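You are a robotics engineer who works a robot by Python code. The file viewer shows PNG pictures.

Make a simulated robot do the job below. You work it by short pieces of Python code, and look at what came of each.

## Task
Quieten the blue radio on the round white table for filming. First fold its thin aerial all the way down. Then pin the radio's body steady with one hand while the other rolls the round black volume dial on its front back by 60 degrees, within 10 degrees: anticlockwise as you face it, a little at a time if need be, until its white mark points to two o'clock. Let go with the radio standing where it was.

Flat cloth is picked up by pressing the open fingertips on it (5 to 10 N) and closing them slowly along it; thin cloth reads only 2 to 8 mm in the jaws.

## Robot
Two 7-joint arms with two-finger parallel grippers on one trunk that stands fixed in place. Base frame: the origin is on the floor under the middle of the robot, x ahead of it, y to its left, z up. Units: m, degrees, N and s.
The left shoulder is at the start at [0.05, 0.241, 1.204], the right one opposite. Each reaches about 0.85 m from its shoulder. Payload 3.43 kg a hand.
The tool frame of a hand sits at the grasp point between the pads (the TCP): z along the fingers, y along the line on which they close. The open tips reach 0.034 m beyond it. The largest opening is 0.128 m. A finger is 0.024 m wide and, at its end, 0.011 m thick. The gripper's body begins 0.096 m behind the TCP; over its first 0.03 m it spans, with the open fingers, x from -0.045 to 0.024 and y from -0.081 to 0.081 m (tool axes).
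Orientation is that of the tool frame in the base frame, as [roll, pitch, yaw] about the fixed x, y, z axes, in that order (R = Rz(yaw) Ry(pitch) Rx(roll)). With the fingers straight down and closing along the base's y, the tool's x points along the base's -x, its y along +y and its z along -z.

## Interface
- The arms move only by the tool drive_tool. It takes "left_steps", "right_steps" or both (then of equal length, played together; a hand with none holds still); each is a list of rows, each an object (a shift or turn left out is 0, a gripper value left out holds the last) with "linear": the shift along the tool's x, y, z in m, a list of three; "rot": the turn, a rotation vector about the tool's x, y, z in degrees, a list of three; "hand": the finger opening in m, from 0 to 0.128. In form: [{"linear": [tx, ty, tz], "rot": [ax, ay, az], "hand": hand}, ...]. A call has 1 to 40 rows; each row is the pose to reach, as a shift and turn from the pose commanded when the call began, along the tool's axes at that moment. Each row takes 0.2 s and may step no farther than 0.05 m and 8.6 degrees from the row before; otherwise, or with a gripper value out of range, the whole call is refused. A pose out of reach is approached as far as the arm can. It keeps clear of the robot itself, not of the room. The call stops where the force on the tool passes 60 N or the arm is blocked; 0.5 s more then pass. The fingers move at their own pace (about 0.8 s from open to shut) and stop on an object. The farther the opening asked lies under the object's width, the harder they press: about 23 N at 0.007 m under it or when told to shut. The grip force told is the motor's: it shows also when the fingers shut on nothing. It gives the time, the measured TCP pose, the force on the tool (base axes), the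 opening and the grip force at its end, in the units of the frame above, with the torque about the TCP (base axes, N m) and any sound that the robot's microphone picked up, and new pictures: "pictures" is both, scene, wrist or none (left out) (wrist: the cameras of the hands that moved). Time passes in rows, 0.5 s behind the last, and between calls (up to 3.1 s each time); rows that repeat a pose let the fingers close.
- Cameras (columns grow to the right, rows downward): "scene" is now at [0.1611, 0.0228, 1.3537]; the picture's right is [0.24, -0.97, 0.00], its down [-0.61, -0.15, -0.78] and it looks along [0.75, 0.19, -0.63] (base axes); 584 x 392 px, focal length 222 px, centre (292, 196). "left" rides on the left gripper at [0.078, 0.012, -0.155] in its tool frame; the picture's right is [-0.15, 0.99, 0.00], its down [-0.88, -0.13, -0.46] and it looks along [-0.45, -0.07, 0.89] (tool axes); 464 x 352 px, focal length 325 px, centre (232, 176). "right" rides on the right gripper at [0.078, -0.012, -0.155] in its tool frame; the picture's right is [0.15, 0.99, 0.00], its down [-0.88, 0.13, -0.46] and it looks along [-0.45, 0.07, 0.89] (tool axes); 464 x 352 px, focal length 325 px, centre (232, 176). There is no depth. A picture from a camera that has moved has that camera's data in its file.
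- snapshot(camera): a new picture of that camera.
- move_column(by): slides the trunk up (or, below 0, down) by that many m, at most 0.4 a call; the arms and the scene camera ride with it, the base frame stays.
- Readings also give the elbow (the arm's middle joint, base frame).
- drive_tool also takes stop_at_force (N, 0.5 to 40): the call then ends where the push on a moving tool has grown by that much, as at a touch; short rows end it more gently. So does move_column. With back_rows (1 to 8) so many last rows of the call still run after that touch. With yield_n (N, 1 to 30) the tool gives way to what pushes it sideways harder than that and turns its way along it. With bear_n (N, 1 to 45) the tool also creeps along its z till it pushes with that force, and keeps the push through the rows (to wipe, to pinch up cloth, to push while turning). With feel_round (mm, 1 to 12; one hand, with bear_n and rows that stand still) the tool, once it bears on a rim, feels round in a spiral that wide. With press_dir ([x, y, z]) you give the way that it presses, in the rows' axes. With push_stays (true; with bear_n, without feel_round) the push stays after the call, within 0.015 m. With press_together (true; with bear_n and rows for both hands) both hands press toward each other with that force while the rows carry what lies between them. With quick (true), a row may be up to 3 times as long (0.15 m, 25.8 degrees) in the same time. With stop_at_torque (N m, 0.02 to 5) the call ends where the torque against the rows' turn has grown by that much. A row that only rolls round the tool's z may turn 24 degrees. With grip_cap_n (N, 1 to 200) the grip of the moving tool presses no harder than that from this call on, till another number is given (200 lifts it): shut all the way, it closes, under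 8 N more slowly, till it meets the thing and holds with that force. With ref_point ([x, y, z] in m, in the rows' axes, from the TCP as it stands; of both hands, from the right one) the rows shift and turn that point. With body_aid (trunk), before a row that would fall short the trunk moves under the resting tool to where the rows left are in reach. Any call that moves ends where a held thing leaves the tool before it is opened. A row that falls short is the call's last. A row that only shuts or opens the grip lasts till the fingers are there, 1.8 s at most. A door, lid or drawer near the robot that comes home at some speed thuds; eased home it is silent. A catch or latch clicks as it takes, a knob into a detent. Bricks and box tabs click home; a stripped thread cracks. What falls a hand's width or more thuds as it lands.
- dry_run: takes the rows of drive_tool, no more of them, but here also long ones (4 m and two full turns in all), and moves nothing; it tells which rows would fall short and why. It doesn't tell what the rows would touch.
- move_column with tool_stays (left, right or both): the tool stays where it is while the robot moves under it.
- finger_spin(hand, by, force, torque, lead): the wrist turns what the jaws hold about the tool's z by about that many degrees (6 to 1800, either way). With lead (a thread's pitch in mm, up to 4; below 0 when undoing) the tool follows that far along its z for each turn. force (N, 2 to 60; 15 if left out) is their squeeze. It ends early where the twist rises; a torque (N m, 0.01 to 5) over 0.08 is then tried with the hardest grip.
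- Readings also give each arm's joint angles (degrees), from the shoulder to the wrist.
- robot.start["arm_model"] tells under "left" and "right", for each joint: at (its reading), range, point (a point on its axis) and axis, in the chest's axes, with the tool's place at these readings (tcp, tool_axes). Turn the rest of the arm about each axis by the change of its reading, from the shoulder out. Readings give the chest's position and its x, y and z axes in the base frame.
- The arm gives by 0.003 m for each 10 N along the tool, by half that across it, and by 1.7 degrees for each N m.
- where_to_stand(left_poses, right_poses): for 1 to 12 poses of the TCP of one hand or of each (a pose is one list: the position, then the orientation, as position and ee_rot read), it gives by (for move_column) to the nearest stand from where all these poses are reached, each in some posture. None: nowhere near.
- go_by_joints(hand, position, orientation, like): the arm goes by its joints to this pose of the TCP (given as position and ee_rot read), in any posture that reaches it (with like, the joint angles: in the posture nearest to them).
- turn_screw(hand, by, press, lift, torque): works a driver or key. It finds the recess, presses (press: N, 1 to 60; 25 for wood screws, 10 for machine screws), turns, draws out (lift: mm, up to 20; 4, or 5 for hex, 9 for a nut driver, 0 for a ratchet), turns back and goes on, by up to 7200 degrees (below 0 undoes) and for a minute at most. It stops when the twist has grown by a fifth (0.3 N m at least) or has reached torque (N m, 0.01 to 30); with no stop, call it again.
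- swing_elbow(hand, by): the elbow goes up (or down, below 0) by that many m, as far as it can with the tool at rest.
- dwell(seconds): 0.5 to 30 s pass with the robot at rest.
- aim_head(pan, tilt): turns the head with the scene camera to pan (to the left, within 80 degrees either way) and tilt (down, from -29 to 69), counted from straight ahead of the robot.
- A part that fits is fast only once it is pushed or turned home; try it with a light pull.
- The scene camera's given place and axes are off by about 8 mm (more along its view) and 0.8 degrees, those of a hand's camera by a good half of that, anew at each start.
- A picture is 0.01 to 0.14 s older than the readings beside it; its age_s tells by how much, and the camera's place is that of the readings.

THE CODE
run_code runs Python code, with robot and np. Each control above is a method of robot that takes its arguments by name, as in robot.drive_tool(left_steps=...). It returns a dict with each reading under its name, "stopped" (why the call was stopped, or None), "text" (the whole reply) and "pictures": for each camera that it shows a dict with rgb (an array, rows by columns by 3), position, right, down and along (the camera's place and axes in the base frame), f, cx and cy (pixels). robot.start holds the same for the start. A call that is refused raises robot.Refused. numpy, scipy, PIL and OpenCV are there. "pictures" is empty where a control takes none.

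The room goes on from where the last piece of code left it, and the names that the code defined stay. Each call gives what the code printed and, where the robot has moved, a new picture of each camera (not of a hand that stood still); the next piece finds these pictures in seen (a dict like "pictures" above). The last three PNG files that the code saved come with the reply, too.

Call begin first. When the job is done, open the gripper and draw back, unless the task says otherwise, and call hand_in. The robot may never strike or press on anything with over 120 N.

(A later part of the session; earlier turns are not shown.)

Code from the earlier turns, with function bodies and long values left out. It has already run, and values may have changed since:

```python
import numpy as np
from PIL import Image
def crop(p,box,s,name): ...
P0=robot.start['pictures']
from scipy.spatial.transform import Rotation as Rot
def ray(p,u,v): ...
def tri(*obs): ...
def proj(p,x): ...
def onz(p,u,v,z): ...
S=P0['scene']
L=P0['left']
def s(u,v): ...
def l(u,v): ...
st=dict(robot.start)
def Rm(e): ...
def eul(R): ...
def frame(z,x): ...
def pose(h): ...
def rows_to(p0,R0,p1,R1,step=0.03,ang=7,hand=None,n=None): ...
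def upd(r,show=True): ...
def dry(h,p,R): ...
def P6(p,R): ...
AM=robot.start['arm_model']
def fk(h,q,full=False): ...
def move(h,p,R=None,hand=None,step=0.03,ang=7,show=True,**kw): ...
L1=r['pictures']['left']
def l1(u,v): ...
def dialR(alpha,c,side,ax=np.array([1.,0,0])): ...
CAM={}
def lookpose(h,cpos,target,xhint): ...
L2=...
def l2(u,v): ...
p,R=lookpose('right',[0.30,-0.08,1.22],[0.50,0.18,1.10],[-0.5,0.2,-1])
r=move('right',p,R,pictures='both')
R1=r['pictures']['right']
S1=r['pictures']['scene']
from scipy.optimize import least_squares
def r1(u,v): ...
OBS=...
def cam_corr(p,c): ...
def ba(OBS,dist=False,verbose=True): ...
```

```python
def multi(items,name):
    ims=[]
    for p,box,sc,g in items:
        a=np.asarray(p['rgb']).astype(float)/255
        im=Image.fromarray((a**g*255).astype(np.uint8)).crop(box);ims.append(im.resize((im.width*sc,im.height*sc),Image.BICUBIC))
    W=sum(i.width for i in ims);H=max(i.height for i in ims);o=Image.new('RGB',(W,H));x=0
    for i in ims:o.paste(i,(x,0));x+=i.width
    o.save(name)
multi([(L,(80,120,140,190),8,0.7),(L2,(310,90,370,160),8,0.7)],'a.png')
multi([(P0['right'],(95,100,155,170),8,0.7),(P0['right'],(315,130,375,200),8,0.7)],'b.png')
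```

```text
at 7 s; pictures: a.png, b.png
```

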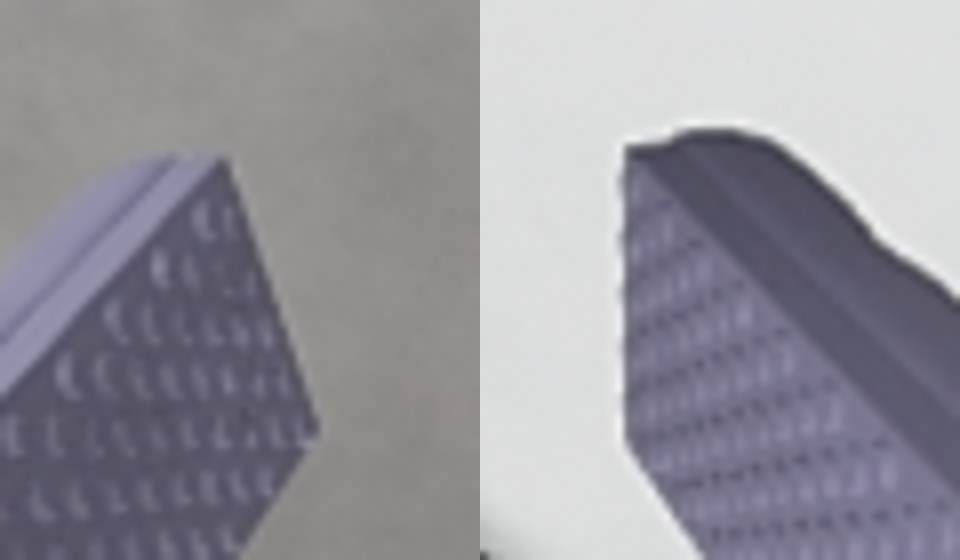

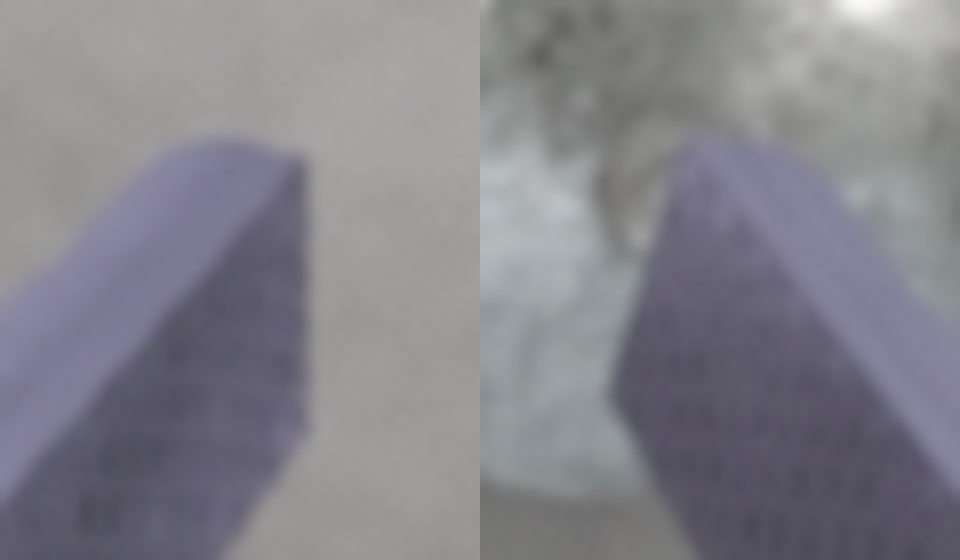

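```python
def toolcam(h):
    t,Rc=CAM[h];return dict(position=t,right=Rc[:,0],down=Rc[:,1],along=Rc[:,2],f=325.2,cx=232.,cy=176.,cam=h)
TIPS=[('left',[0.012,-0.064,0.034],(80+227/8,120+155/8)),('left',[-0.012,-0.064,0.034],(80+320/8,120+433/8)),
('left',[0.012,0.064,0.034],(310+145/8,90+146/8)),('left',[-0.012,0.064,0.034],(310+145/8,90+441/8)),
('right',[0.012,-0.064,0.034],(95+307/8,100+155/8)),('right',[-0.012,-0.064,0.034],(95+309/8,100+432/8)),
('right',[0.012,0.064,0.034],(315+207/8,130+143/8)),('right',[-0.012,0.064,0.034],(315+132/8,130+395/8))]
def pj(p,c,Xi):
    q=cam_corr(p,c);w=(proj(q,Xi)-[p['cx'],p['cy']])/p['f']
    return w*(1+c[6]*(w@w))*(1+c[7])*p['f']+[p['cx'],p['cy']]
def ba(OBS,dist=False,verbose=True):
    names=list(OBS);cams=['scene','left','right']
    x0=np.concatenate([np.zeros(24)]+[tri(*OBS[n])[0] for n in names])
    def res(x):
        C=dict(zip(cams,x[:24].reshape(3,8)));X=x[24:].reshape(-1,3);out=[]
        for n,Xi in zip(names,X):
            for p,u,v in OBS[n]: out+=list((pj(p,C[p['cam']],Xi)-[u,v])/0.7)
        for h,Xi,uv in TIPS: out+=list((pj(toolcam(h),C[h],Xi)-uv)/0.7)
        for k in cams:
            sc=1 if k=='scene' else 0.7
            out+=list(C[k][:3]/(np.array([0.006,0.006,0.012])*sc))+list(C[k][3:6]/np.radians(0.7*sc))+[C[k][6]/(0.1 if dist else 1e-5),C[k][7]/(0.02 if dist else 1e-5)]
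        return np.array(out)
    f=least_squares(res,x0,loss='soft_l1',f_scale=2)
    C=dict(zip(cams,f.x[:24].reshape(3,8)));X=dict(zip(names,f.x[24:].reshape(-1,3)))
    if verbose:
        print('cost',f.cost)
        for k in cams:print(k,(C[k][:3]*1000).round(1),np.degrees(C[k][3:6]).round(2),C[k][6:].round(3))
        i=0;rr=res(f.x)*0.7
        for n in names:
            m=len(OBS[n]);print(n,X[n].round(4),rr[i:i+2*m].round(1));i+=2*m
        print('tips',rr[i:i+2*len(TIPS)].round(1))
    return C,X
C,X=ba(OBS);C2,X2=ba(OBS,True)
```

```text
cost 31.55553206699745
scene [2.1 6.2 8.9] [ 0.17 -0.32  0.24] [ 0. -0.]
left [ 5.1  0.3 11.3] [-1.04  0.69  0.13] [ 0. -0.]
right [-2.4 -2.2  0.2] [-0.68 -0.14  0.29] [-0. -0.]
tip [0.5851 0.2092 1.2629] [ 0.2  0.2  0.  -1.   0.   1. ]
joint [0.5864 0.226  1.2051] [ 0.   0.1 -0.8 -1.2  0.7  0.6  0.3  0.5]
block [0.5869 0.2629 1.0691] [ 0.3 -0.  -0.3 -1.1  0.4  0.7  0.2  0.1]
pin [0.8652 0.3704 0.9288] [-0.   0.2 -0.  -0.8  0.1  0.8]
pintip [0.8671 0.3714 0.9777] [-0.5 -0.5  0.2 -0.8 -0.1 -0.2 -0.7  0.8]
standFL [0.8674 0.1394 0.9242] [-0.   0.1  0.  -0.3  0.   0.4]
standFR [ 0.8952 -0.011   0.9264] [ 0.  -0.2 -0.2 -0.5  0.2  0.3]
mark [0.4713 0.1511 1.0152] [ 0.5 -0.1 -0.3  0.9  0.2 -0.2  0.4 -0.3]
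panelTR [0.4909 0.1342 1.0419] [-0.3  0.5  0.5  0.9 -0.4  0.  -0.1 -0.2]
panelTL [0.4899 0.3518 1.043 ] [ 0.1 -0.6  0.   0.1  0.1 -0.4]
dispTR [0.4894 0.1979 1.0305] [-0.5  0.3 -0.5  0.5  0.3  0.4  0.3 -0.5]
rodend [0.967  0.5787 1.1643] [-0.1  0.2 -0.   0.1]
pivot [0.9271 0.1001 1.251 ] [ 0.1 -0.2  0.  -0.1]
tips [ 0.1 -0.6  0.9  0.3 -0.6 -1.1 -0.3  0.9  0.4 -0.7  0.1  1.  -0.  -0.8
 -1.5  1.1]
cost 25.259914590693057
scene [1.7 4.9 8.2] [-0.33 -0.12  0.35] [-0.004 -0.009]
left [ 6.2  1.3 14.1] [-0.73  0.4  -0.02] [ 0.021 -0.015]
right [-2.4 -1.1  7.5] [-0.37 -0.18  0.36] [-0.084 -0.025]
tip [0.5851 0.2084 1.2621] [ 0.   0.3 -0.1 -0.7  0.   0.9]
joint [0.5859 0.2253 1.2042] [-0.1  0.1 -0.8 -0.8  0.6  0.5  0.2  0.2]
block [0.5857 0.2621 1.0671] [ 0.2 -0.1 -0.1 -0.7  0.2  0.7  0.2 -0.1]
pin [0.8645 0.3694 0.9238] [-0.1  0.2 -0.1 -0.4  0.1  0.4]
pintip [0.8685 0.3704 0.9722] [-0.4 -0.5 -0.1 -0.3  0.  -0.4 -0.4  0.6]
standFL [0.8695 0.1359 0.9166] [ 0.1  0.4  0.3 -0.1 -0.1  0.3]
standFR [ 0.8967 -0.017   0.9196] [ 0.1 -0.   0.1 -0.4  0.   0.3]
mark [0.4694 0.1495 1.013 ] [ 0.7 -0.2 -0.3  0.4  0.2 -0.3  0.3 -0. ]
panelTR [0.4891 0.1326 1.0405] [-0.2  0.2  0.5  0.5 -0.3  0.4  0.  -0.4]
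panelTL [0.4872 0.3516 1.0413] [ 0.  -0.4 -0.  -0.4 -0.1  0.1]
dispTR [0.4877 0.1968 1.0288] [-0.4  0.1 -0.5  0.1  0.3  0.4  0.3 -0.4]
rodend [0.9652 0.5757 1.1627] [ 0. -0.  0. -0.]
pivot [0.9306 0.0969 1.2488] [ 0.  -0.1  0.  -0.1]
tips [-0.2 -0.7  0.8  0.3 -0.3 -1.  -0.1  1.3  0.4 -0.7 -0.1  1.1  0.1 -1.
 -1.2  1.1]
at 7 s; pictures: none, as the robot has not moved
```

```python
def cc(p,cam=None):
    cam=cam or p['cam'];q=cam_corr(p,C[cam]);q['cam']=cam;return q
H=np.array([0.586,0.264,1.072])
def tiltR(t): 
    t=np.radians(t);return frame([np.sin(t),0,-np.cos(t)],[-1,0,0])
def foldpose(th,r=0.12):
    t=np.interp(th,[10,75],[3,25]);R=tiltR(t);a=np.radians(th)
    E=H+r*np.array([0,-np.cos(a),np.sin(a)])+0.003*np.array([0,np.sin(a),np.cos(a)])
    return E-R@np.array([0,-0.011,0.034]),R
def path_rows(h,poses,start=None,hand=None):
    p0,R0=start or pose(h);rows=[]
    for p,R in poses:
        r={'linear':(R0.T@(np.array(p)-p0)).tolist(),'rot':Rot.from_matrix(R0.T@R).as_rotvec(degrees=True).tolist()}
        if hand is not None:r['hand']=hand
        rows.append(r)
    return rows
p,R=pose('right');move('right',p+np.array([-0.0,-0.12,0.02]),show=False)
ps=[foldpose(t) for t in range(86,-4,-5)]
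print(ps[0][0],ps[-1][0])
print(robot.dry_run(left_steps=path_rows('left',ps))['text'])
upd(robot.drive_tool(left_steps=[{'hand':0.0}],grip_cap_n=15),False)
p,R=foldpose(88)
r=move('left',p+np.array([-0.0,0.03,0.0]),R,step=0.02,pictures='both')
```

```text
[0.57163098 0.26962192 1.22273142] [0.58422058 0.15507063 1.11104724]
left hand would fall short: row 8, 9, 10, 11, 12, 13, 14, 15, 16, 17, 18 (row 8: joint 2 at its end (1 is at the shoulder); short by 0.006 m and 1.0 degrees; another posture of the arm reaches the last pose; with body_aid the robot looks for a place from which the rows are in reach)
clock: 14.7
left_position: [0.5702, 0.3012, 1.2223]
left_ee_rot: [179.9, 25.3, 180.0]
left_wrist_force: [0.4, 0.5, 0.6]
left_torque: [0.01, 0.02, 0.0]
left_gripper_width: 0.0003
left_finger_force: 0.0
left_joint angles: [-37.1, 138.2, 51.9, 82.8, -66.8, 75.1, -149.0]
left_elbow: [0.2058, 0.4367, 1.3888]
right_position: [0.4069, -0.0692, 1.2022]
right_ee_rot: [146.5, 42.5, -163.9]
right_wrist_force: [0.0, 0.2, -0.1]
right_torque: [0.0, 0.0, 0.01]
right_gripper_width: 0.128
right_finger_force: 0.0
right_joint angles: [-44.3, 120.9, 70.5, 128.1, -66.0, 40.9, -141.1]
right_elbow: [0.1787, -0.5003, 1.3208]
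left joints allow a turn about the tool's z of: [20.0, -320.0]
trunk travel left (down, up): [-0.375, 0.026]
chest position: [-0.0006, -0.0009, 1.2021]
chest axes: [[1.0, 0.0, 0.0002], [0.0, 1.0, 0.0], [-0.0002, 0.0, 1.0]]
head pan, tilt: [14.1, 39.0]
at 15 s; pictures: scene, right, left
```

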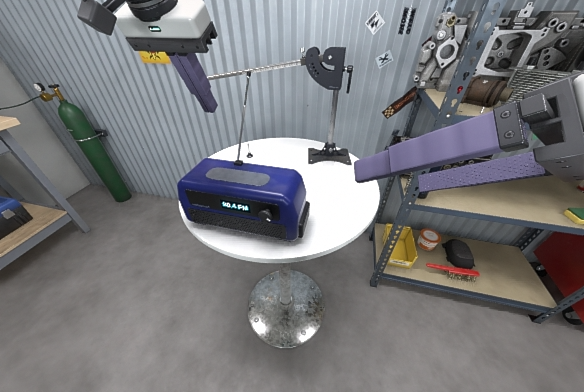

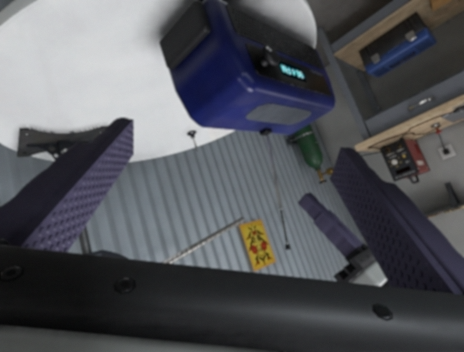

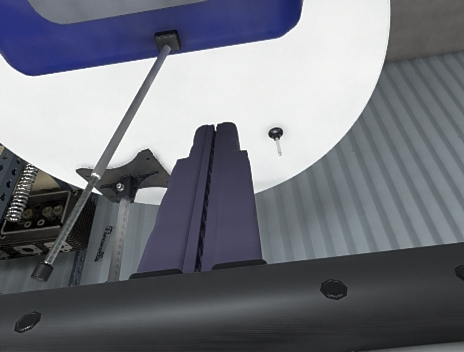

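```python
L3=r['pictures']['left'];L3['cam']='left';R2=seen['right'];R2['cam']='right'
multi([(L3,(20,10,200,290),4,0.8)],'a.png');multi([(R2,(160,10,340,270),4,0.7)],'b.png')
for n in ('tip','joint','block','pin','standFL'):print(n,pj(L3,C['left'],X[n]).round(1),pj(R2,C['right'],X[n]).round(1))
def foldpose(th,r=0.12,t0=3,t1=25,lean=0):
    t=np.interp(th,[10,75],[t0,t1]);R=Rot.from_euler('x',-lean,degrees=True).as_matrix()@tiltR(t);a=np.radians(th)
    E=H+r*np.array([0,-np.cos(a),np.sin(a)])+0.003*np.array([0,np.sin(a),np.cos(a)])
    return E-R@np.array([0,-0.011,0.034]),R
for t0,lean in ((3,0),(10,0),(3,10),(3,20),(10,10)):
    ps=[foldpose(t,t0=t0,lean=lean) for t in range(86,-4,-5)]
    print(t0,lean,ps[-1][1][:,2].round(2),robot.dry_run(left_steps=path_rows('left',ps))['text'])
```

```text
tip [ 36.  275.8] [289.1 247.3]
joint [ 93.1 175.6] [281.4 209. ]
block [166.   38.5] [266.2 131.9]
pin [275.4 131.7] [192.7 133.8]
standFL [147.4 148.9] [108.  127.5]
3 0 [ 0.05  0.   -1.  ] left hand would fall short: row 8, 9, 10, 11, 12, 13, 14, 15, 16, 17, 18 (row 8: joint 2 at its end (1 is at the shoulder); short by 0.007 m and 1.0 degrees; another posture of the arm reaches the last pose; with body_aid the robot looks for a place from which the rows are in reach)
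10 0 [ 0.17  0.   -0.98] left hand would fall short: row 9, 10, 11, 12, 13, 14, 15, 16, 17, 18 (row 9: joint 2 at its end (1 is at the shoulder); short by 0.005 m and 1.0 degrees; another posture of the arm reaches the last pose; with body_aid the robot looks for a place from which the rows are in reach)
3 10 [ 0.05 -0.17 -0.98] left hand would fall short: row 12, 13, 14, 15, 16, 17, 18 (row 12: joint 1, 2 at its end (1 is at the shoulder); short by 0.012 m and 2.0 degrees; another posture of the arm reaches the last pose; with body_aid the robot looks for a place from which the rows are in reach)
3 20 [ 0.05 -0.34 -0.94] left hand would fall short: row 15, 16, 17, 18 (row 15: joint 1, 2 at its end (1 is at the shoulder); short by 0.003 m and 1.0 degrees; another posture of the arm reaches the last pose; with body_aid the robot looks for a place from which the rows are in reach)
10 10 [ 0.17 -0.17 -0.97] left hand would fall short: row 15, 16, 17, 18 (row 15: joint 1, 2 at its end (1 is at the shoulder); short by 0.008 m and 1.0 degrees; another posture of the arm reaches the last pose; with body_aid the robot looks for a place from which the rows are in reach)
at 15 s; pictures: scene, a.png, b.png
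```

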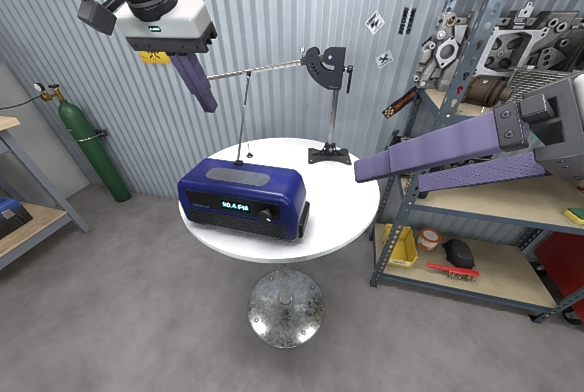

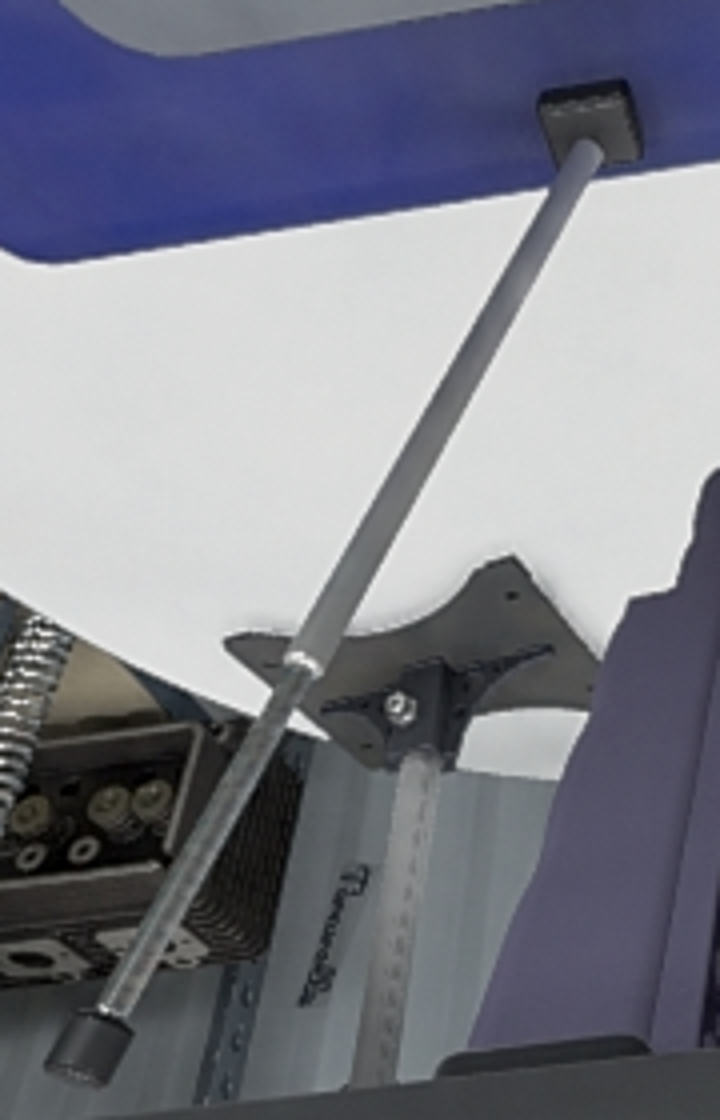

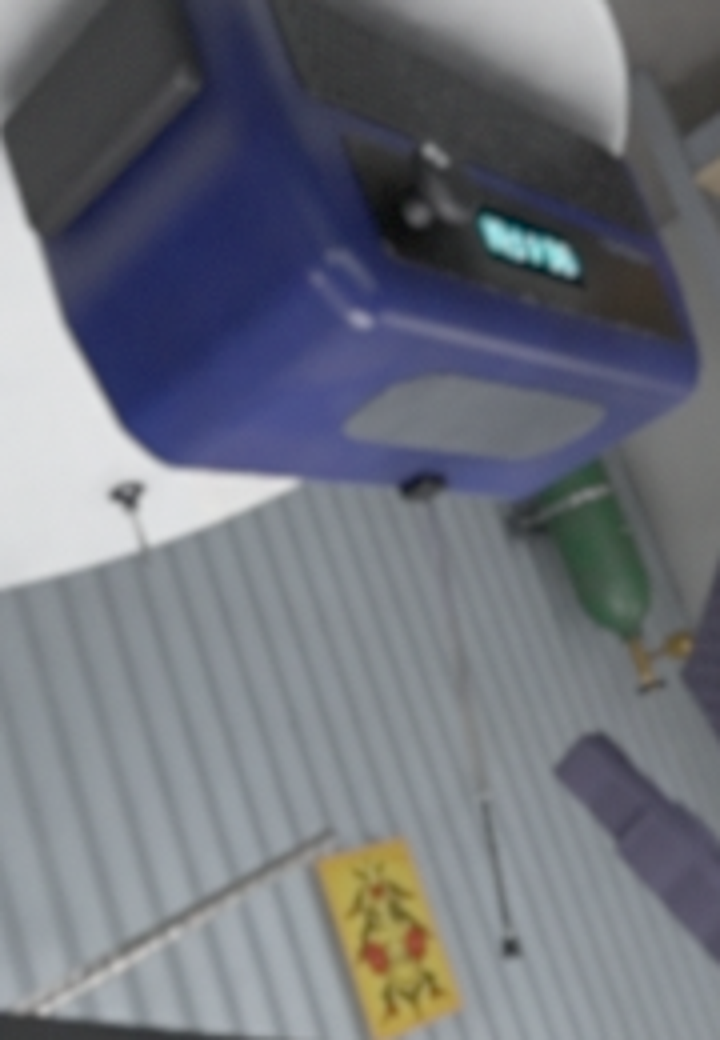

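```python
def l3(u,v):return (L3,20+u/4,10+v/4)
def r2(u,v):return (R2,160+u/4,10+v/4)
OBS['tip']+=[l3(90,1050),r2(511,946)];OBS['joint']+=[l3(303,664),r2(486,797)];OBS['block']+=[l3(590,124),r2(424,487)]
OBS['pin']+=[(L3,275.5,133),r2(128,494)];OBS['standFL']+=[l3(512,556)];OBS['mark']+=[r2(436,154)];OBS['rodend']+=[r2(333,833)]
OBS['rodbase']=[s(315,520),l1(628,258),l2(708,386),l3(588,150)]
C,X=ba(OBS)
def ik(h,p,R,q0,chest=None,wm=0.0):
    chest=np.array(st['chest position']) if chest is None else chest
    rg=np.array(AM[h]['range'],float)
    def f(q):
        P,RR=fk(h,q)
        return np.concatenate([(P+chest-p)*1000,Rot.from_matrix(RR.T@R).as_rotvec(degrees=True)*5,(q-q0)*0.003])
    o=least_squares(f,np.clip(q0,rg[:,0]+.01,rg[:,1]-.01),bounds=(rg[:,0],rg[:,1]),max_nfev=60)
    return o.x,np.linalg.norm(o.fun[:6])
def fam(h,p,R,n=25,chest=None,seed=0):
    rg=np.array(AM[h]['range'],float);rs=np.random.RandomState(seed);out=[]
    ch=np.array(st['chest position']) if chest is None else chest
    for i in range(n):
        q,e=ik(h,p,R,rs.uniform(rg[:,0],rg[:,1]),chest)
        if e<1: out.append((float(np.minimum(q-rg[:,0],rg[:,1]-q).min()),q,fk(h,q,True)[2][3]+ch))
    out.sort(key=lambda t:-t[0])
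    return out
for th in (0,80):
    print(th)
    for m,q,e in fam('left',*foldpose(th))[:12]:print(round(m),q.round(0),e.round(2))
```

```text
cost 44.45745995404967
scene [ 2.3  6.7 10.2] [ 0.23 -0.45  0.34] [ 0. -0.]
left [ 4.2  0.6 10. ] [-1.    0.92  0.21] [-0. -0.]
right [-2.5 -2.5  0.3] [-0.73 -0.11  0.31] [-0. -0.]
tip [0.587  0.2099 1.2614] [ 0.4  0.6  0.1 -1.7  1.5 -0.1 -0.4  0.8  0.3 -0.2]
joint [0.587  0.2268 1.2051] [-0.1 -0.2 -0.8 -1.   1.   0.6  0.3  0.4 -0.1 -0.  -0.1 -0.3]
block [0.5882 0.264  1.0688] [ 0.4 -0.2 -0.4 -0.3  0.8  1.2 -0.   0.2  0.  -0.9 -0.2  0.1]
pin [0.8695 0.3731 0.9265] [ 0.2  0.2 -0.4 -0.3  0.3  0.9  0.2 -0.6  0.1  0.2]
pintip [0.8694 0.374  0.9767] [-0.5 -0.5 -0.1 -0.6  0.  -0.3 -0.5  0.6]
standFL [0.8689 0.1415 0.9231] [-0.1  0.1 -0.  -0.2  0.   0.3  0.   0. ]
standFR [ 0.8971 -0.0092  0.9249] [-0.  -0.3 -0.2 -0.4  0.2  0.2]
mark [0.4716 0.1521 1.0146] [ 0.5 -0.  -0.5  0.8  0.3 -0.2  0.6 -0.5 -0.1  0.3]
panelTR [0.4913 0.1351 1.0414] [-0.2  0.5  0.3  0.9 -0.2  0.1  0.  -0.3]
panelTL [0.4909 0.3538 1.0425] [-0.1 -0.6 -0.1  0.1  0.  -0.4]
dispTR [0.4897 0.1989 1.0302] [-0.5  0.3 -0.8  0.4  0.4  0.6  0.5 -0.6]
rodend [0.9752 0.5857 1.1628] [-0.2  0.3 -0.5 -0.3  0.4  0.6]
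pivot [0.9308 0.1011 1.2501] [ 0.1 -0.3  0.1 -0.2]
rodbase [0.5893 0.2635 1.077 ] [-0.  -0.1 -0.6 -0.2  1.   1.2 -0.1 -0.6]
tips [ 0.7 -0.5  1.4  0.3 -1.4 -1.  -1.1  0.7  0.3 -0.6 -0.   1.1  0.  -0.8
 -1.5  1.1]
0
27 [ 117.   18. -115.   60.  -62.   88. -144.] [0.32 0.32 1.33]
20 [ 110.   20.  -99.   60.  -75.   95. -141.] [0.33 0.33 1.3 ]
19 [ 109.   20.  -97.   60.  -76.   96. -141.] [0.33 0.33 1.3 ]
8 [  97.   20.  -74.   60.   85. -107.   40.] [0.34 0.33 1.25]
0 [  90.   16.  -58.   60.   70. -115.   38.] [0.35 0.31 1.21]
0 [  90.   16.  -58.   60. -110.  115. -142.] [0.35 0.31 1.21]
0 [  90.   16.  -58.   60.   70. -115.   38.] [0.35 0.31 1.21]
0 [  90.   16.  -58.   60.   70. -115.   38.] [0.35 0.31 1.21]
0 [  90.   16.  -58.   60.   70. -115.   38.] [0.35 0.31 1.21]
80
29 [ 128.   42. -104.   83.  -80.   86. -140.] [0.24 0.43 1.35]
20 [ 116.   43.  -86.   83.  -90.   95. -140.] [0.26 0.44 1.31]
11 [ 104.   41.  -67.   83. -100.  104. -140.] [0.29 0.43 1.27]
10 [ 103.   40.  -65.   83.   79. -105.   39.] [0.29 0.43 1.27]
7 [-45. 140.  65.  83. 107. -80.  38.] [0.23 0.43 1.37]
7 [-44. 140.  63.  83. 108. -79.  38.] [0.23 0.42 1.38]
4 [-62. 137.  91.  83.  92. -94.  40.] [0.26 0.44 1.32]
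4 [  97.   37.  -55.   83.   72. -111.   38.] [0.3  0.42 1.24]
0 [152. -23. 147.  83.  46.  62. 149.] [0.2  0.13 1.45]
0 [  93.   35.  -48.   83.   66. -115.   36.] [0.31 0.41 1.23]
0 [152. -23. 147.  83.  46.  62. 149.] [0.2  0.13 1.45]
0 [-33. 147.  44.  83. 122. -69.  33.] [0.21 0.4  1.42]
at 15 s; pictures: none, as the robot has not moved
```

```python
H=np.array([0.588,0.265,1.072])
pw=np.array([0.45,0.50,1.28]);Rw=tiltR(25)
move('left',pw,Rw,show=False)
q,e=ik('left',pw,Rw,np.array([128,50,-104,90,-80,86,-140.]));print(q.round(0),e)
r=upd(robot.go_by_joints(hand='left',position=pw.tolist(),orientation=eul(Rw).tolist(),like=q.tolist()))
ps=[foldpose(t) for t in range(86,-4,-5)]
print(robot.dry_run(left_steps=path_rows('left',ps))['text'])
```

```text
[ 142.   71. -100.   80.  -84.  106. -171.] 0.00010857952325668874
Traceback (most recent call last):
  File "code19", line 6, in <module>
    r=upd(robot.go_by_joints(hand='left',position=pw.tolist(),orientation=eul(Rw).tolist(),like=q.tolist()))
          ~~~~~~~~~~~~~~~~~~^^^^^^^^^^^^^^^^^^^^^^^^^^^^^^^^^^^^^^^^^^^^^^^^^^^^^^^^^^^^^^^^^^^^^^^^^^^^^^^
Refused: it found no way there; nothing moved
at 17 s; pictures: scene, left
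```

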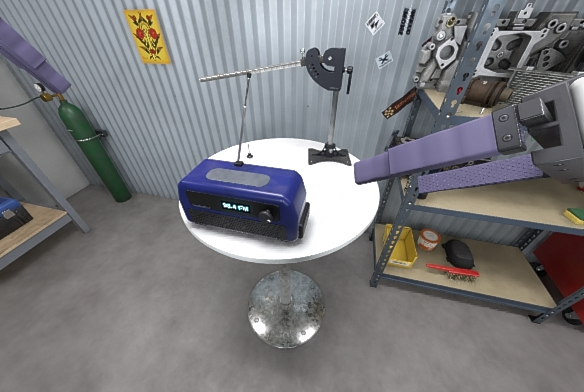

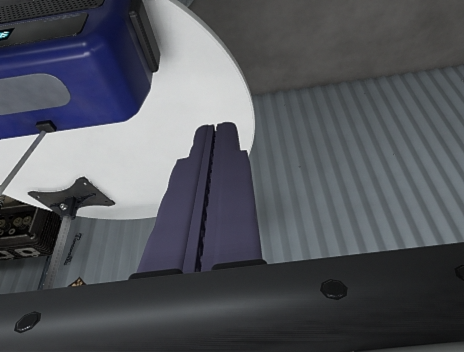

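```python
print(st['left_joint angles'],st['left_elbow'])
ch=np.array(st['chest position'])
def chk(h,qa,qb):
    ps=np.array([fk(h,qa+(qb-qa)*t)[0]+ch for t in np.linspace(0,1,21)])
    return ps.min(0).round(2),ps.max(0).round(2)
for pw,Rw in (([0.42,0.50,1.2],tiltR(35)),([0.45,0.50,1.22],tiltR(50)),([0.42,0.45,1.22],tiltR(45))):
    pw=np.array(pw)
    Rw=Rot.from_euler('z',20,degrees=True).as_matrix()@Rw
    qa,e=ik('left',pw,Rw,np.array(st['left_joint angles'],float))
    qb,e2=ik('left',pw,Rw,np.array([128,80,-104,90,-80,86,-140.]))
    print(qa.round(),qb.round(),round(e,2),round(e2,2),chk('left',qa,qb),chk('left',np.array(st['left_joint angles']),qb))
```

```text
[-16.0, 112.9, 47.6, 80.1, -73.5, 96.9, -172.8] [0.1, 0.5211, 1.3312]
[ -13.   91.   50.  112.  -98.   98. -142.] [ 135.   89.  -97.  112.  -99.   98. -142.] 0.0 0.0 (array([0.42, 0.5 , 1.2 ]), array([0.42, 0.5 , 1.2 ])) (array([0.36, 0.5 , 1.18]), array([0.45, 0.59, 1.28]))
[ -14.   87.   51.  118. -110.   88. -139.] [ 134.   92.  -97.  118. -109.   86. -139.] 0.0 0.0 (array([0.45, 0.49, 1.22]), array([0.46, 0.5 , 1.23])) (array([0.38, 0.5 , 1.2 ]), array([0.45, 0.6 , 1.28]))
[ -12.   91.   52.  124. -103.   95. -130.] [ 136.   89.  -96.  124. -103.   96. -131.] 0.0 0.0 (array([0.42, 0.45, 1.22]), array([0.42, 0.45, 1.22])) (array([0.37, 0.45, 1.2 ]), array([0.45, 0.57, 1.28]))
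at 17 s; pictures: none, as the robot has not moved
```

```python
pw=np.array([0.42,0.50,1.2]);Rw=Rot.from_euler('z',20,degrees=True).as_matrix()@tiltR(35)
move('left',pw,Rw,show=False);print(st['left_joint angles'])
qb,e2=ik('left',pw,Rw,np.array([128,80,-104,90,-80,86,-140.]))
r=upd(robot.go_by_joints(hand='left',position=pw.tolist(),orientation=eul(Rw).tolist(),like=qb.tolist()))
ps=[foldpose(t) for t in range(86,-4,-5)]
print(robot.dry_run(left_steps=path_rows('left',ps))['text'])
```

```text
[-7.8, 90.6, 45.6, 112.3, -98.7, 98.1, -141.5]
clock: 22.6
left_position: [0.4193, 0.4997, 1.1988]
left_ee_rot: [-179.9, 35.0, -159.9]
left_wrist_force: [0.9, 0.4, 0.3]
left_torque: [-0.01, -0.01, -0.02]
left_gripper_width: 0.0003
left_finger_force: 0.1
left_joint angles: [-7.8, 91.1, 45.3, 111.9, -98.1, 97.9, -141.6]
left_elbow: [0.0686, 0.5494, 1.2206]
right_position: [0.4071, -0.0692, 1.2022]
right_ee_rot: [146.5, 42.5, -163.9]
right_wrist_force: [0.2, -0.7, -0.6]
right_torque: [0.0, 0.0, -0.01]
right_gripper_width: 0.128
right_finger_force: 0.1
right_joint angles: [-44.3, 120.9, 70.5, 128.1, -65.9, 40.9, -141.1]
right_elbow: [0.1771, -0.4969, 1.3224]
trunk travel left (down, up): [-0.375, 0.026]
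chest position: [0.0002, 0.0009, 1.2028]
chest axes: [[1.0, 0.0, 0.0], [0.0, 1.0, 0.0], [0.0, 0.0, 1.0]]
head pan, tilt: [14.1, 39.0]
left hand would fall short: row 8, 9, 10, 11, 12, 13, 14, 15, 16, 17, 18 (row 8: joint 1, 2 at its end (1 is at the shoulder); short by 0.008 m and 1.0 degrees; another posture of the arm reaches the last pose; with body_aid the robot looks for a place from which the rows are in reach)
at 23 s; pictures: scene, left
```

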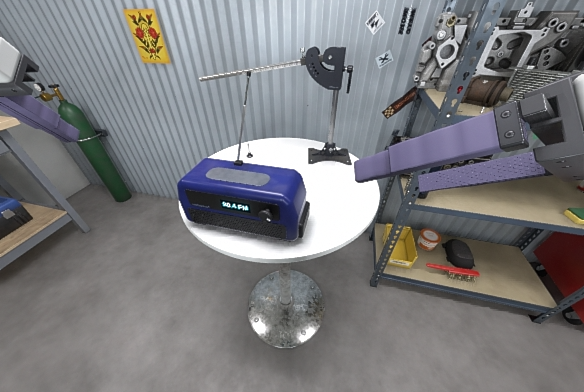

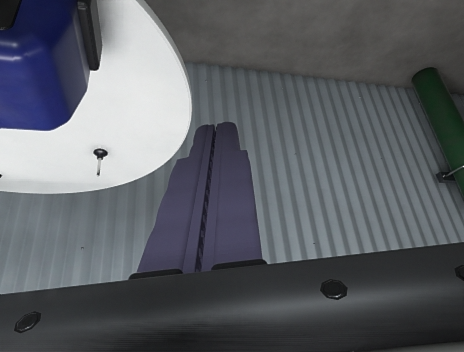

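```python
pw=np.array([0.46,0.45,1.22]);Rw=Rot.from_euler('z',10,degrees=True).as_matrix()@tiltR(30)
qb,e2=ik('left',pw,Rw,np.array([125,60,-100,90,-80,86,-140.]));print(qb.round(),e2,chk('left',np.array(st['left_joint angles']),qb))
try:
    r=upd(robot.go_by_joints(hand='left',position=pw.tolist(),orientation=eul(Rw).tolist(),like=qb.tolist()))
except robot.Refused as e: print(e)
```

```text
[ 133.   77.  -97.  103.  -90.   97. -146.] 7.032971909901525e-05 (array([0.42, 0.44, 1.18]), array([0.46, 0.5 , 1.22]))
clock: 27.5
left_position: [0.461, 0.4493, 1.2196]
left_ee_rot: [-180.0, 29.9, -170.3]
left_wrist_force: [-0.5, 0.1, 0.7]
left_torque: [-0.02, 0.02, -0.01]
left_gripper_width: 0.0003
left_finger_force: 0.1
left_joint angles: [-52.1, 103.0, 89.3, 102.0, -91.1, 98.8, -146.9]
left_elbow: [0.1194, 0.5381, 1.2577]
right_position: [0.4073, -0.0693, 1.2021]
right_ee_rot: [146.5, 42.5, -163.9]
right_wrist_force: [0.0, 0.1, 0.1]
right_torque: [0.02, 0.0, 0.01]
right_gripper_width: 0.128
right_finger_force: 0.0
right_joint angles: [-43.9, 120.9, 70.4, 127.9, -65.5, 41.0, -141.2]
right_elbow: [0.1801, -0.4947, 1.3215]
trunk travel left (down, up): [-0.374, 0.027]
chest position: [-0.0, -0.0002, 1.1993]
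chest axes: [[1.0, 0.0, -0.0002], [0.0, 1.0, 0.0001], [0.0002, -0.0001, 1.0]]
head pan, tilt: [14.1, 39.0]
at 27 s; pictures: scene, left
```

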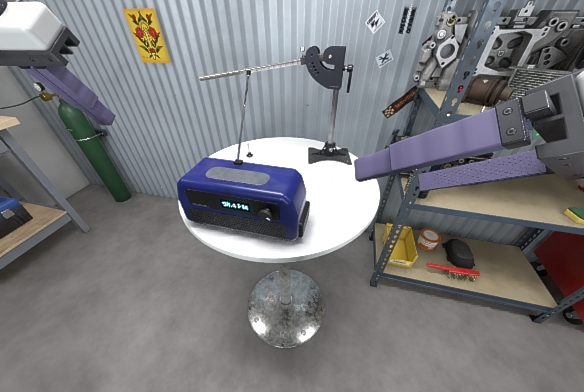

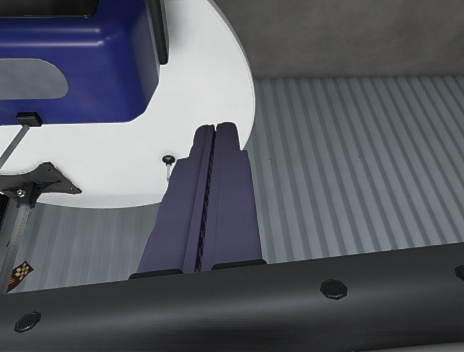

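```python
for rr,t0,t1,lean in ((0.11,5,25,20),(0.11,5,25,25),(0.10,5,25,20),(0.10,10,25,20),(0.11,10,25,25),(0.11,5,25,30),(0.09,5,25,15)):
    ps=[foldpose(t,r=rr,t0=t0,t1=t1,lean=lean) for t in range(86,-8,-5)]
    print(rr,t0,lean,robot.dry_run(left_steps=path_rows('left',ps))['text'][:150])
```

```text
0.11 5 20 every row is in reach
0.11 5 25 every row is in reach
0.1 5 20 every row is in reach
0.1 10 20 every row is in reach
0.11 10 25 every row is in reach
0.11 5 30 every row is in reach
0.09 5 15 every row is in reach
at 27 s; pictures: scene
```

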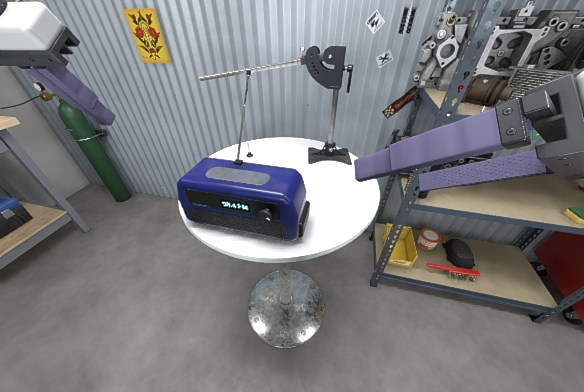

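```python
fp=lambda t:foldpose(t,r=0.11,t0=5,t1=25,lean=20)
p,R=fp(86)
move('left',p+np.array([0,0.04,0.0]),R,step=0.02,show=False)
move('left',p,R,step=0.01,show=False);print(st['left_position'],p,st['left_wrist_force'],st['left_joint angles'])
r=upd(robot.drive_tool(left_steps=path_rows('left',[fp(t) for t in range(84,58,-2)]),stop_at_force=4,pictures='both'))
```

```text
[0.575, 0.2824, 1.2091] [0.57363098 0.28119527 1.20713522] [1.2, 0.6, -0.4] [-50.4, 127.4, 69.8, 82.3, -64.0, 73.6, -147.0]
clock: 34.1
left_position: [0.5737, 0.232, 1.1952]
left_ee_rot: [-158.8, 19.3, -172.5]
left_wrist_force: [0.7, -0.1, 0.6]
left_torque: [0.02, -0.01, 0.0]
left_gripper_width: 0.0003
left_finger_force: 0.1
left_joint angles: [-52.0, 134.0, 69.0, 81.1, -61.0, 73.3, -143.7]
left_elbow: [0.2358, 0.4506, 1.3362]
right_position: [0.4071, -0.0692, 1.2021]
right_ee_rot: [146.5, 42.5, -163.9]
right_wrist_force: [-0.9, -0.4, -0.5]
right_torque: [0.01, 0.02, -0.01]
right_gripper_width: 0.128
right_finger_force: 0.1
right_joint angles: [-43.9, 121.0, 70.4, 127.9, -65.5, 41.0, -141.3]
right_elbow: [0.1774, -0.4974, 1.3229]
left joints allow a turn about the tool's z of: [30.0, -330.0]
trunk travel left (down, up): [-0.372, 0.029]
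chest position: [-0.0002, -0.0002, 1.1991]
chest axes: [[1.0, 0.0, 0.0], [0.0, 1.0, 0.0001], [0.0, -0.0001, 1.0]]
head pan, tilt: [14.1, 39.0]
at 34 s; pictures: scene, left
```

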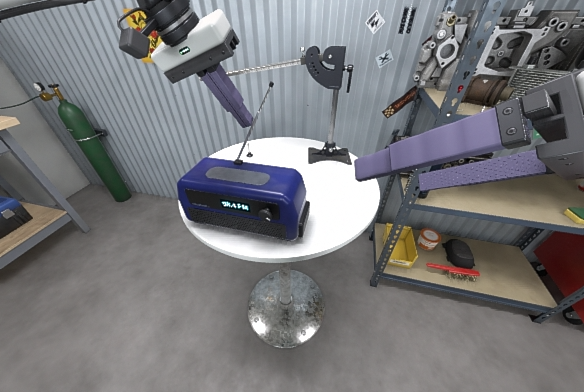

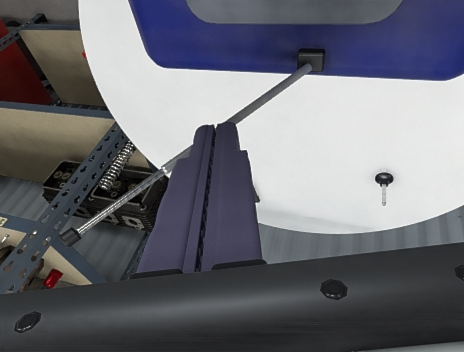

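```python
r=upd(robot.drive_tool(left_steps=path_rows('left',[fp(t) for t in range(58,18,-2)]),stop_at_force=4,pictures='both'))
R3=robot.snapshot(camera='right')['pictures']['right']
def onx(p,u,v,x):
    o,d=ray(p,u,v);return (o+d*(x-o[0])/d[0]).round(4)
multi([(r['pictures']['scene'],(170,90,330,250),4,0.8),(R3,(160,60,320,220),4,0.7)],'a.png')
```

```text
clock: 38.5
left_position: [0.583, 0.1868, 1.1396]
left_ee_rot: [-159.7, 7.7, -177.2]
left_wrist_force: [0.8, -0.9, 0.3]
left_torque: [0.0, 0.01, 0.0]
left_gripper_width: 0.0002
left_finger_force: 0.0
left_joint angles: [-61.5, 144.8, 70.2, 69.2, -54.8, 78.4, -148.1]
left_elbow: [0.2827, 0.4059, 1.3223]
right_position: [0.4072, -0.0693, 1.2021]
right_ee_rot: [146.5, 42.5, -163.9]
right_wrist_force: [-0.2, -0.4, -0.1]
right_torque: [0.0, 0.01, 0.0]
right_gripper_width: 0.128
right_finger_force: 0.0
right_joint angles: [-43.9, 121.0, 70.4, 127.9, -65.5, 41.0, -141.3]
right_elbow: [0.1762, -0.4954, 1.3248]
left joints allow a turn about the tool's z of: [20.0, -320.0]
trunk travel left (down, up): [-0.372, 0.029]
chest position: [-0.0001, -0.0002, 1.1991]
chest axes: [[1.0, 0.0, -0.0001], [0.0, 1.0, 0.0001], [0.0001, -0.0001, 1.0]]
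head pan, tilt: [14.1, 39.0]
at 39 s; pictures: scene, left, a.png
```

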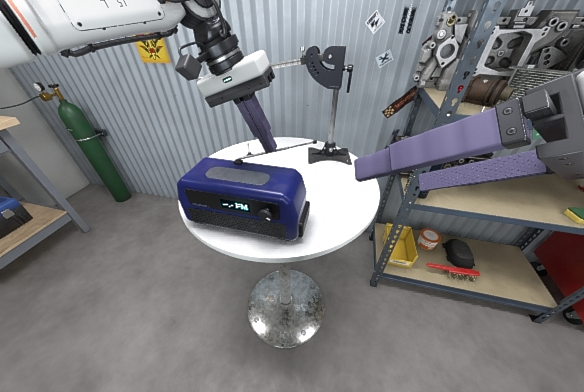

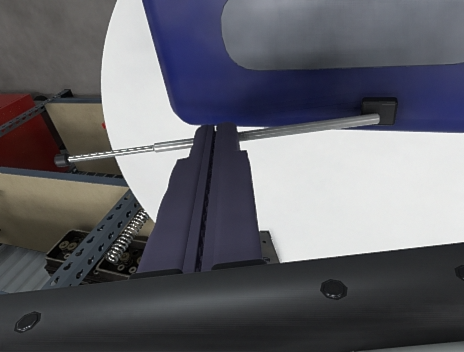

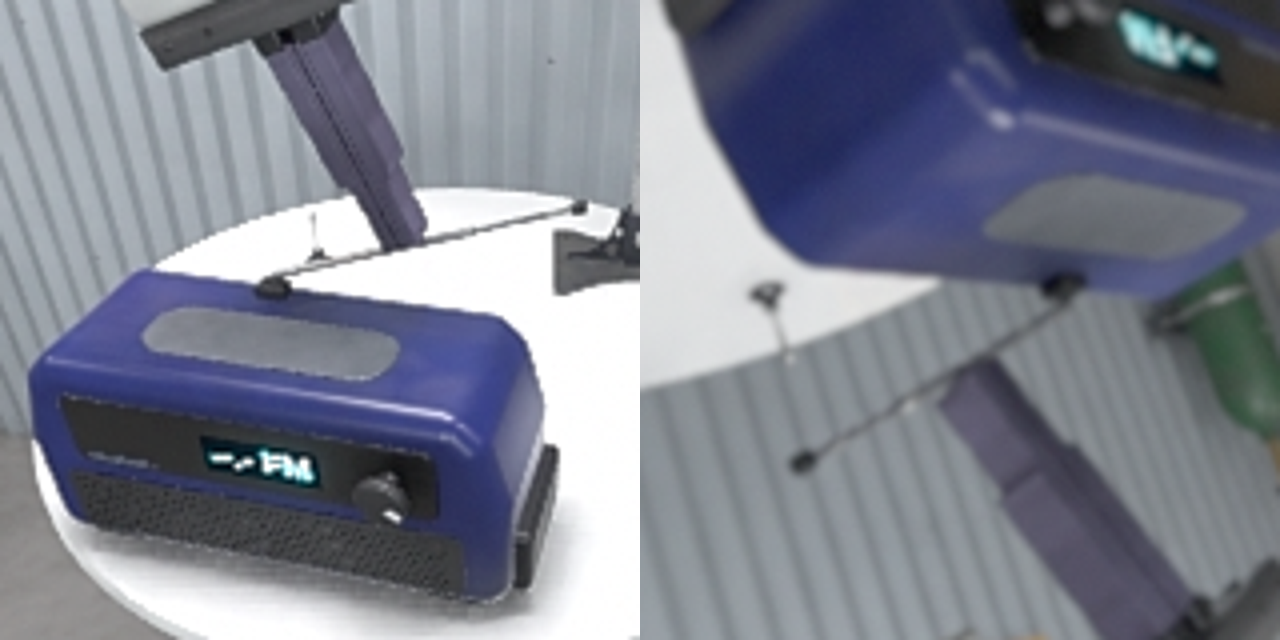

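```python
Sx=r['pictures']['scene'];Sx['cam']='scene';R3['cam']='right';Lx=r['pictures']['left'];Lx['cam']='left'
print(tri((cc(Sx),170+581/4,90+207/4),(cc(R3),160+163/4,60+461/4),(cc(Lx),61,160)))
p,R=pose('left')
r=upd(robot.drive_tool(left_steps=path_rows('left',[(p+np.array([0,0,-0.001*i]),R) for i in range(1,39)]),stop_at_force=3,pictures='both'))
print(r['stopped'])
R3=robot.snapshot(camera='right')['pictures']['right']
multi([(r['pictures']['scene'],(170,90,330,250),4,0.8),(R3,(160,60,320,220),4,0.7)],'a.png')
```

```text
(array([0.5866, 0.0808, 1.1404]), [0.0007, 0.0005, 0.0004])
clock: 45.4
left_position: [0.5825, 0.1857, 1.1111]
left_ee_rot: [-159.7, 7.3, -177.2]
left_wrist_force: [0.1, -0.6, 0.6]
left_torque: [0.04, -0.02, -0.03]
left_gripper_width: 0.0002
left_finger_force: 0.0
left_joint angles: [-63.3, 143.9, 68.7, 71.4, -55.3, 75.2, -148.2]
left_elbow: [0.2851, 0.4085, 1.3112]
right_position: [0.407, -0.0692, 1.2022]
right_ee_rot: [146.5, 42.5, -163.9]
right_wrist_force: [-0.5, -0.1, 0.1]
right_torque: [0.0, -0.04, -0.01]
right_gripper_width: 0.128
right_finger_force: 0.1
right_joint angles: [-43.9, 120.9, 70.4, 127.9, -65.5, 41.0, -141.3]
right_elbow: [0.179, -0.4985, 1.3198]
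left joints allow a turn about the tool's z of: [20.0, -320.0]
trunk travel left (down, up): [-0.372, 0.029]
chest position: [-0.0003, -0.0001, 1.1991]
chest axes: [[1.0, 0.0, 0.0001], [0.0, 1.0, 0.0], [-0.0001, 0.0, 1.0]]
head pan, tilt: [14.1, 39.0]
stopped in row 32 (left hand): the force on the tool changed by as much as was asked; the commanded pose now lies on the row's line, as far along as the tool got
stopped in row 32 (left hand): the force on the tool changed by as much as was asked; the commanded pose now lies on the row's line, as far along as the tool got
at 45 s; pictures: scene, left, a.png
```

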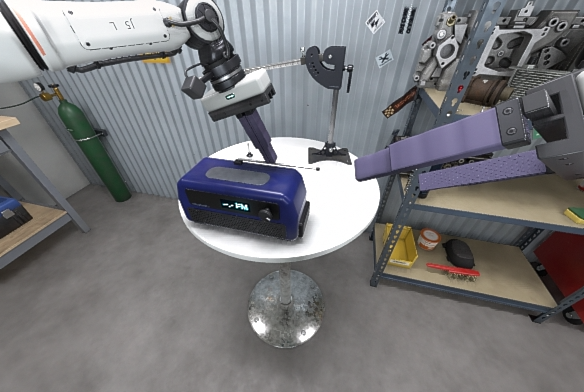

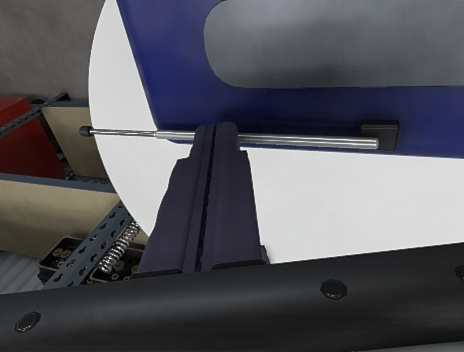

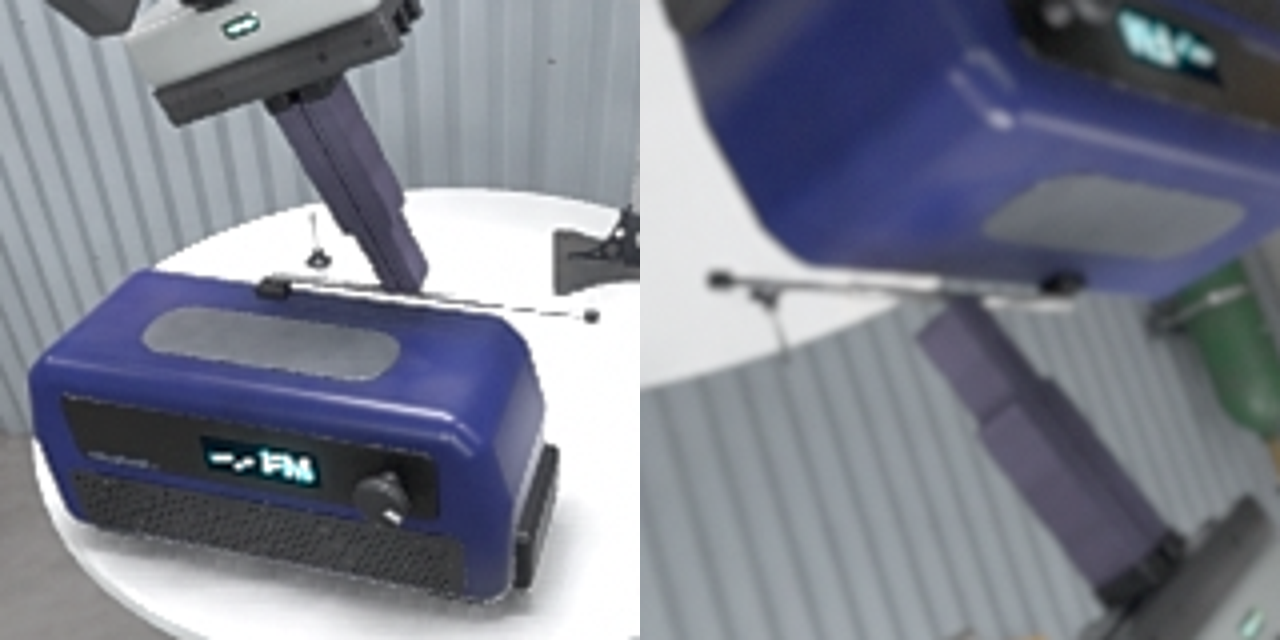

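```python
Sx=r['pictures']['scene'];Sx['cam']='scene';R3['cam']='right';Lx=r['pictures']['left'];Lx['cam']='left'
print('tip',tri((cc(Sx),170+591/4,90+316/4),(cc(R3),160+78/4,60+278/4),(cc(Lx),85,131.5)))
print('root',tri((cc(Sx),170+274/4,90+279/4),(cc(R3),160+433/4,60+303/4),(cc(Lx),378,145)))
p,R=pose('left')
move('left',p+np.array([0,0.005,0.04]),R,step=0.01,show=False)
Rv=Rot.from_euler('x',-10,degrees=True).as_matrix()@tiltR(25)
r=move('left',[0.50,0.27,1.17],Rv,step=0.02,pictures='both')
L4=r['pictures']['left'];L4['cam']='left';S4=r['pictures']['scene'];S4['cam']='scene'
multi([(L4,(0,0,464,280),3,0.7)],'a.png')
```

```text
tip (array([0.5879, 0.0709, 1.0762]), [0.0014, 0.0011, 0.0008])
root (array([0.5858, 0.2616, 1.0776]), [0.0011, 0.0008, 0.0016])
clock: 48.4
left_position: [0.501, 0.2714, 1.1703]
left_ee_rot: [-169.1, 24.8, -175.7]
left_wrist_force: [-0.4, 0.6, 0.5]
left_torque: [0.0, 0.05, 0.01]
left_gripper_width: 0.0003
left_finger_force: 0.1
left_joint angles: [-42.2, 121.2, 63.5, 105.6, -74.0, 74.0, -134.1]
left_elbow: [0.1766, 0.4963, 1.3265]
right_position: [0.4073, -0.0693, 1.2021]
right_ee_rot: [146.4, 42.5, -163.9]
right_wrist_force: [-0.2, 0.0, 0.2]
right_torque: [-0.01, 0.0, 0.01]
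right_gripper_width: 0.128
right_finger_force: 0.2
right_joint angles: [-43.9, 120.9, 70.4, 127.9, -65.5, 41.0, -141.3]
right_elbow: [0.1779, -0.4981, 1.3227]
left joints allow a turn about the tool's z of: [40.0, -320.0]
trunk travel left (down, up): [-0.372, 0.029]
chest position: [-0.0, -0.0002, 1.1993]
chest axes: [[1.0, 0.0, -0.0002], [0.0, 1.0, 0.0001], [0.0002, -0.0001, 1.0]]
head pan, tilt: [14.1, 39.0]
at 48 s; pictures: scene, left, a.png
```

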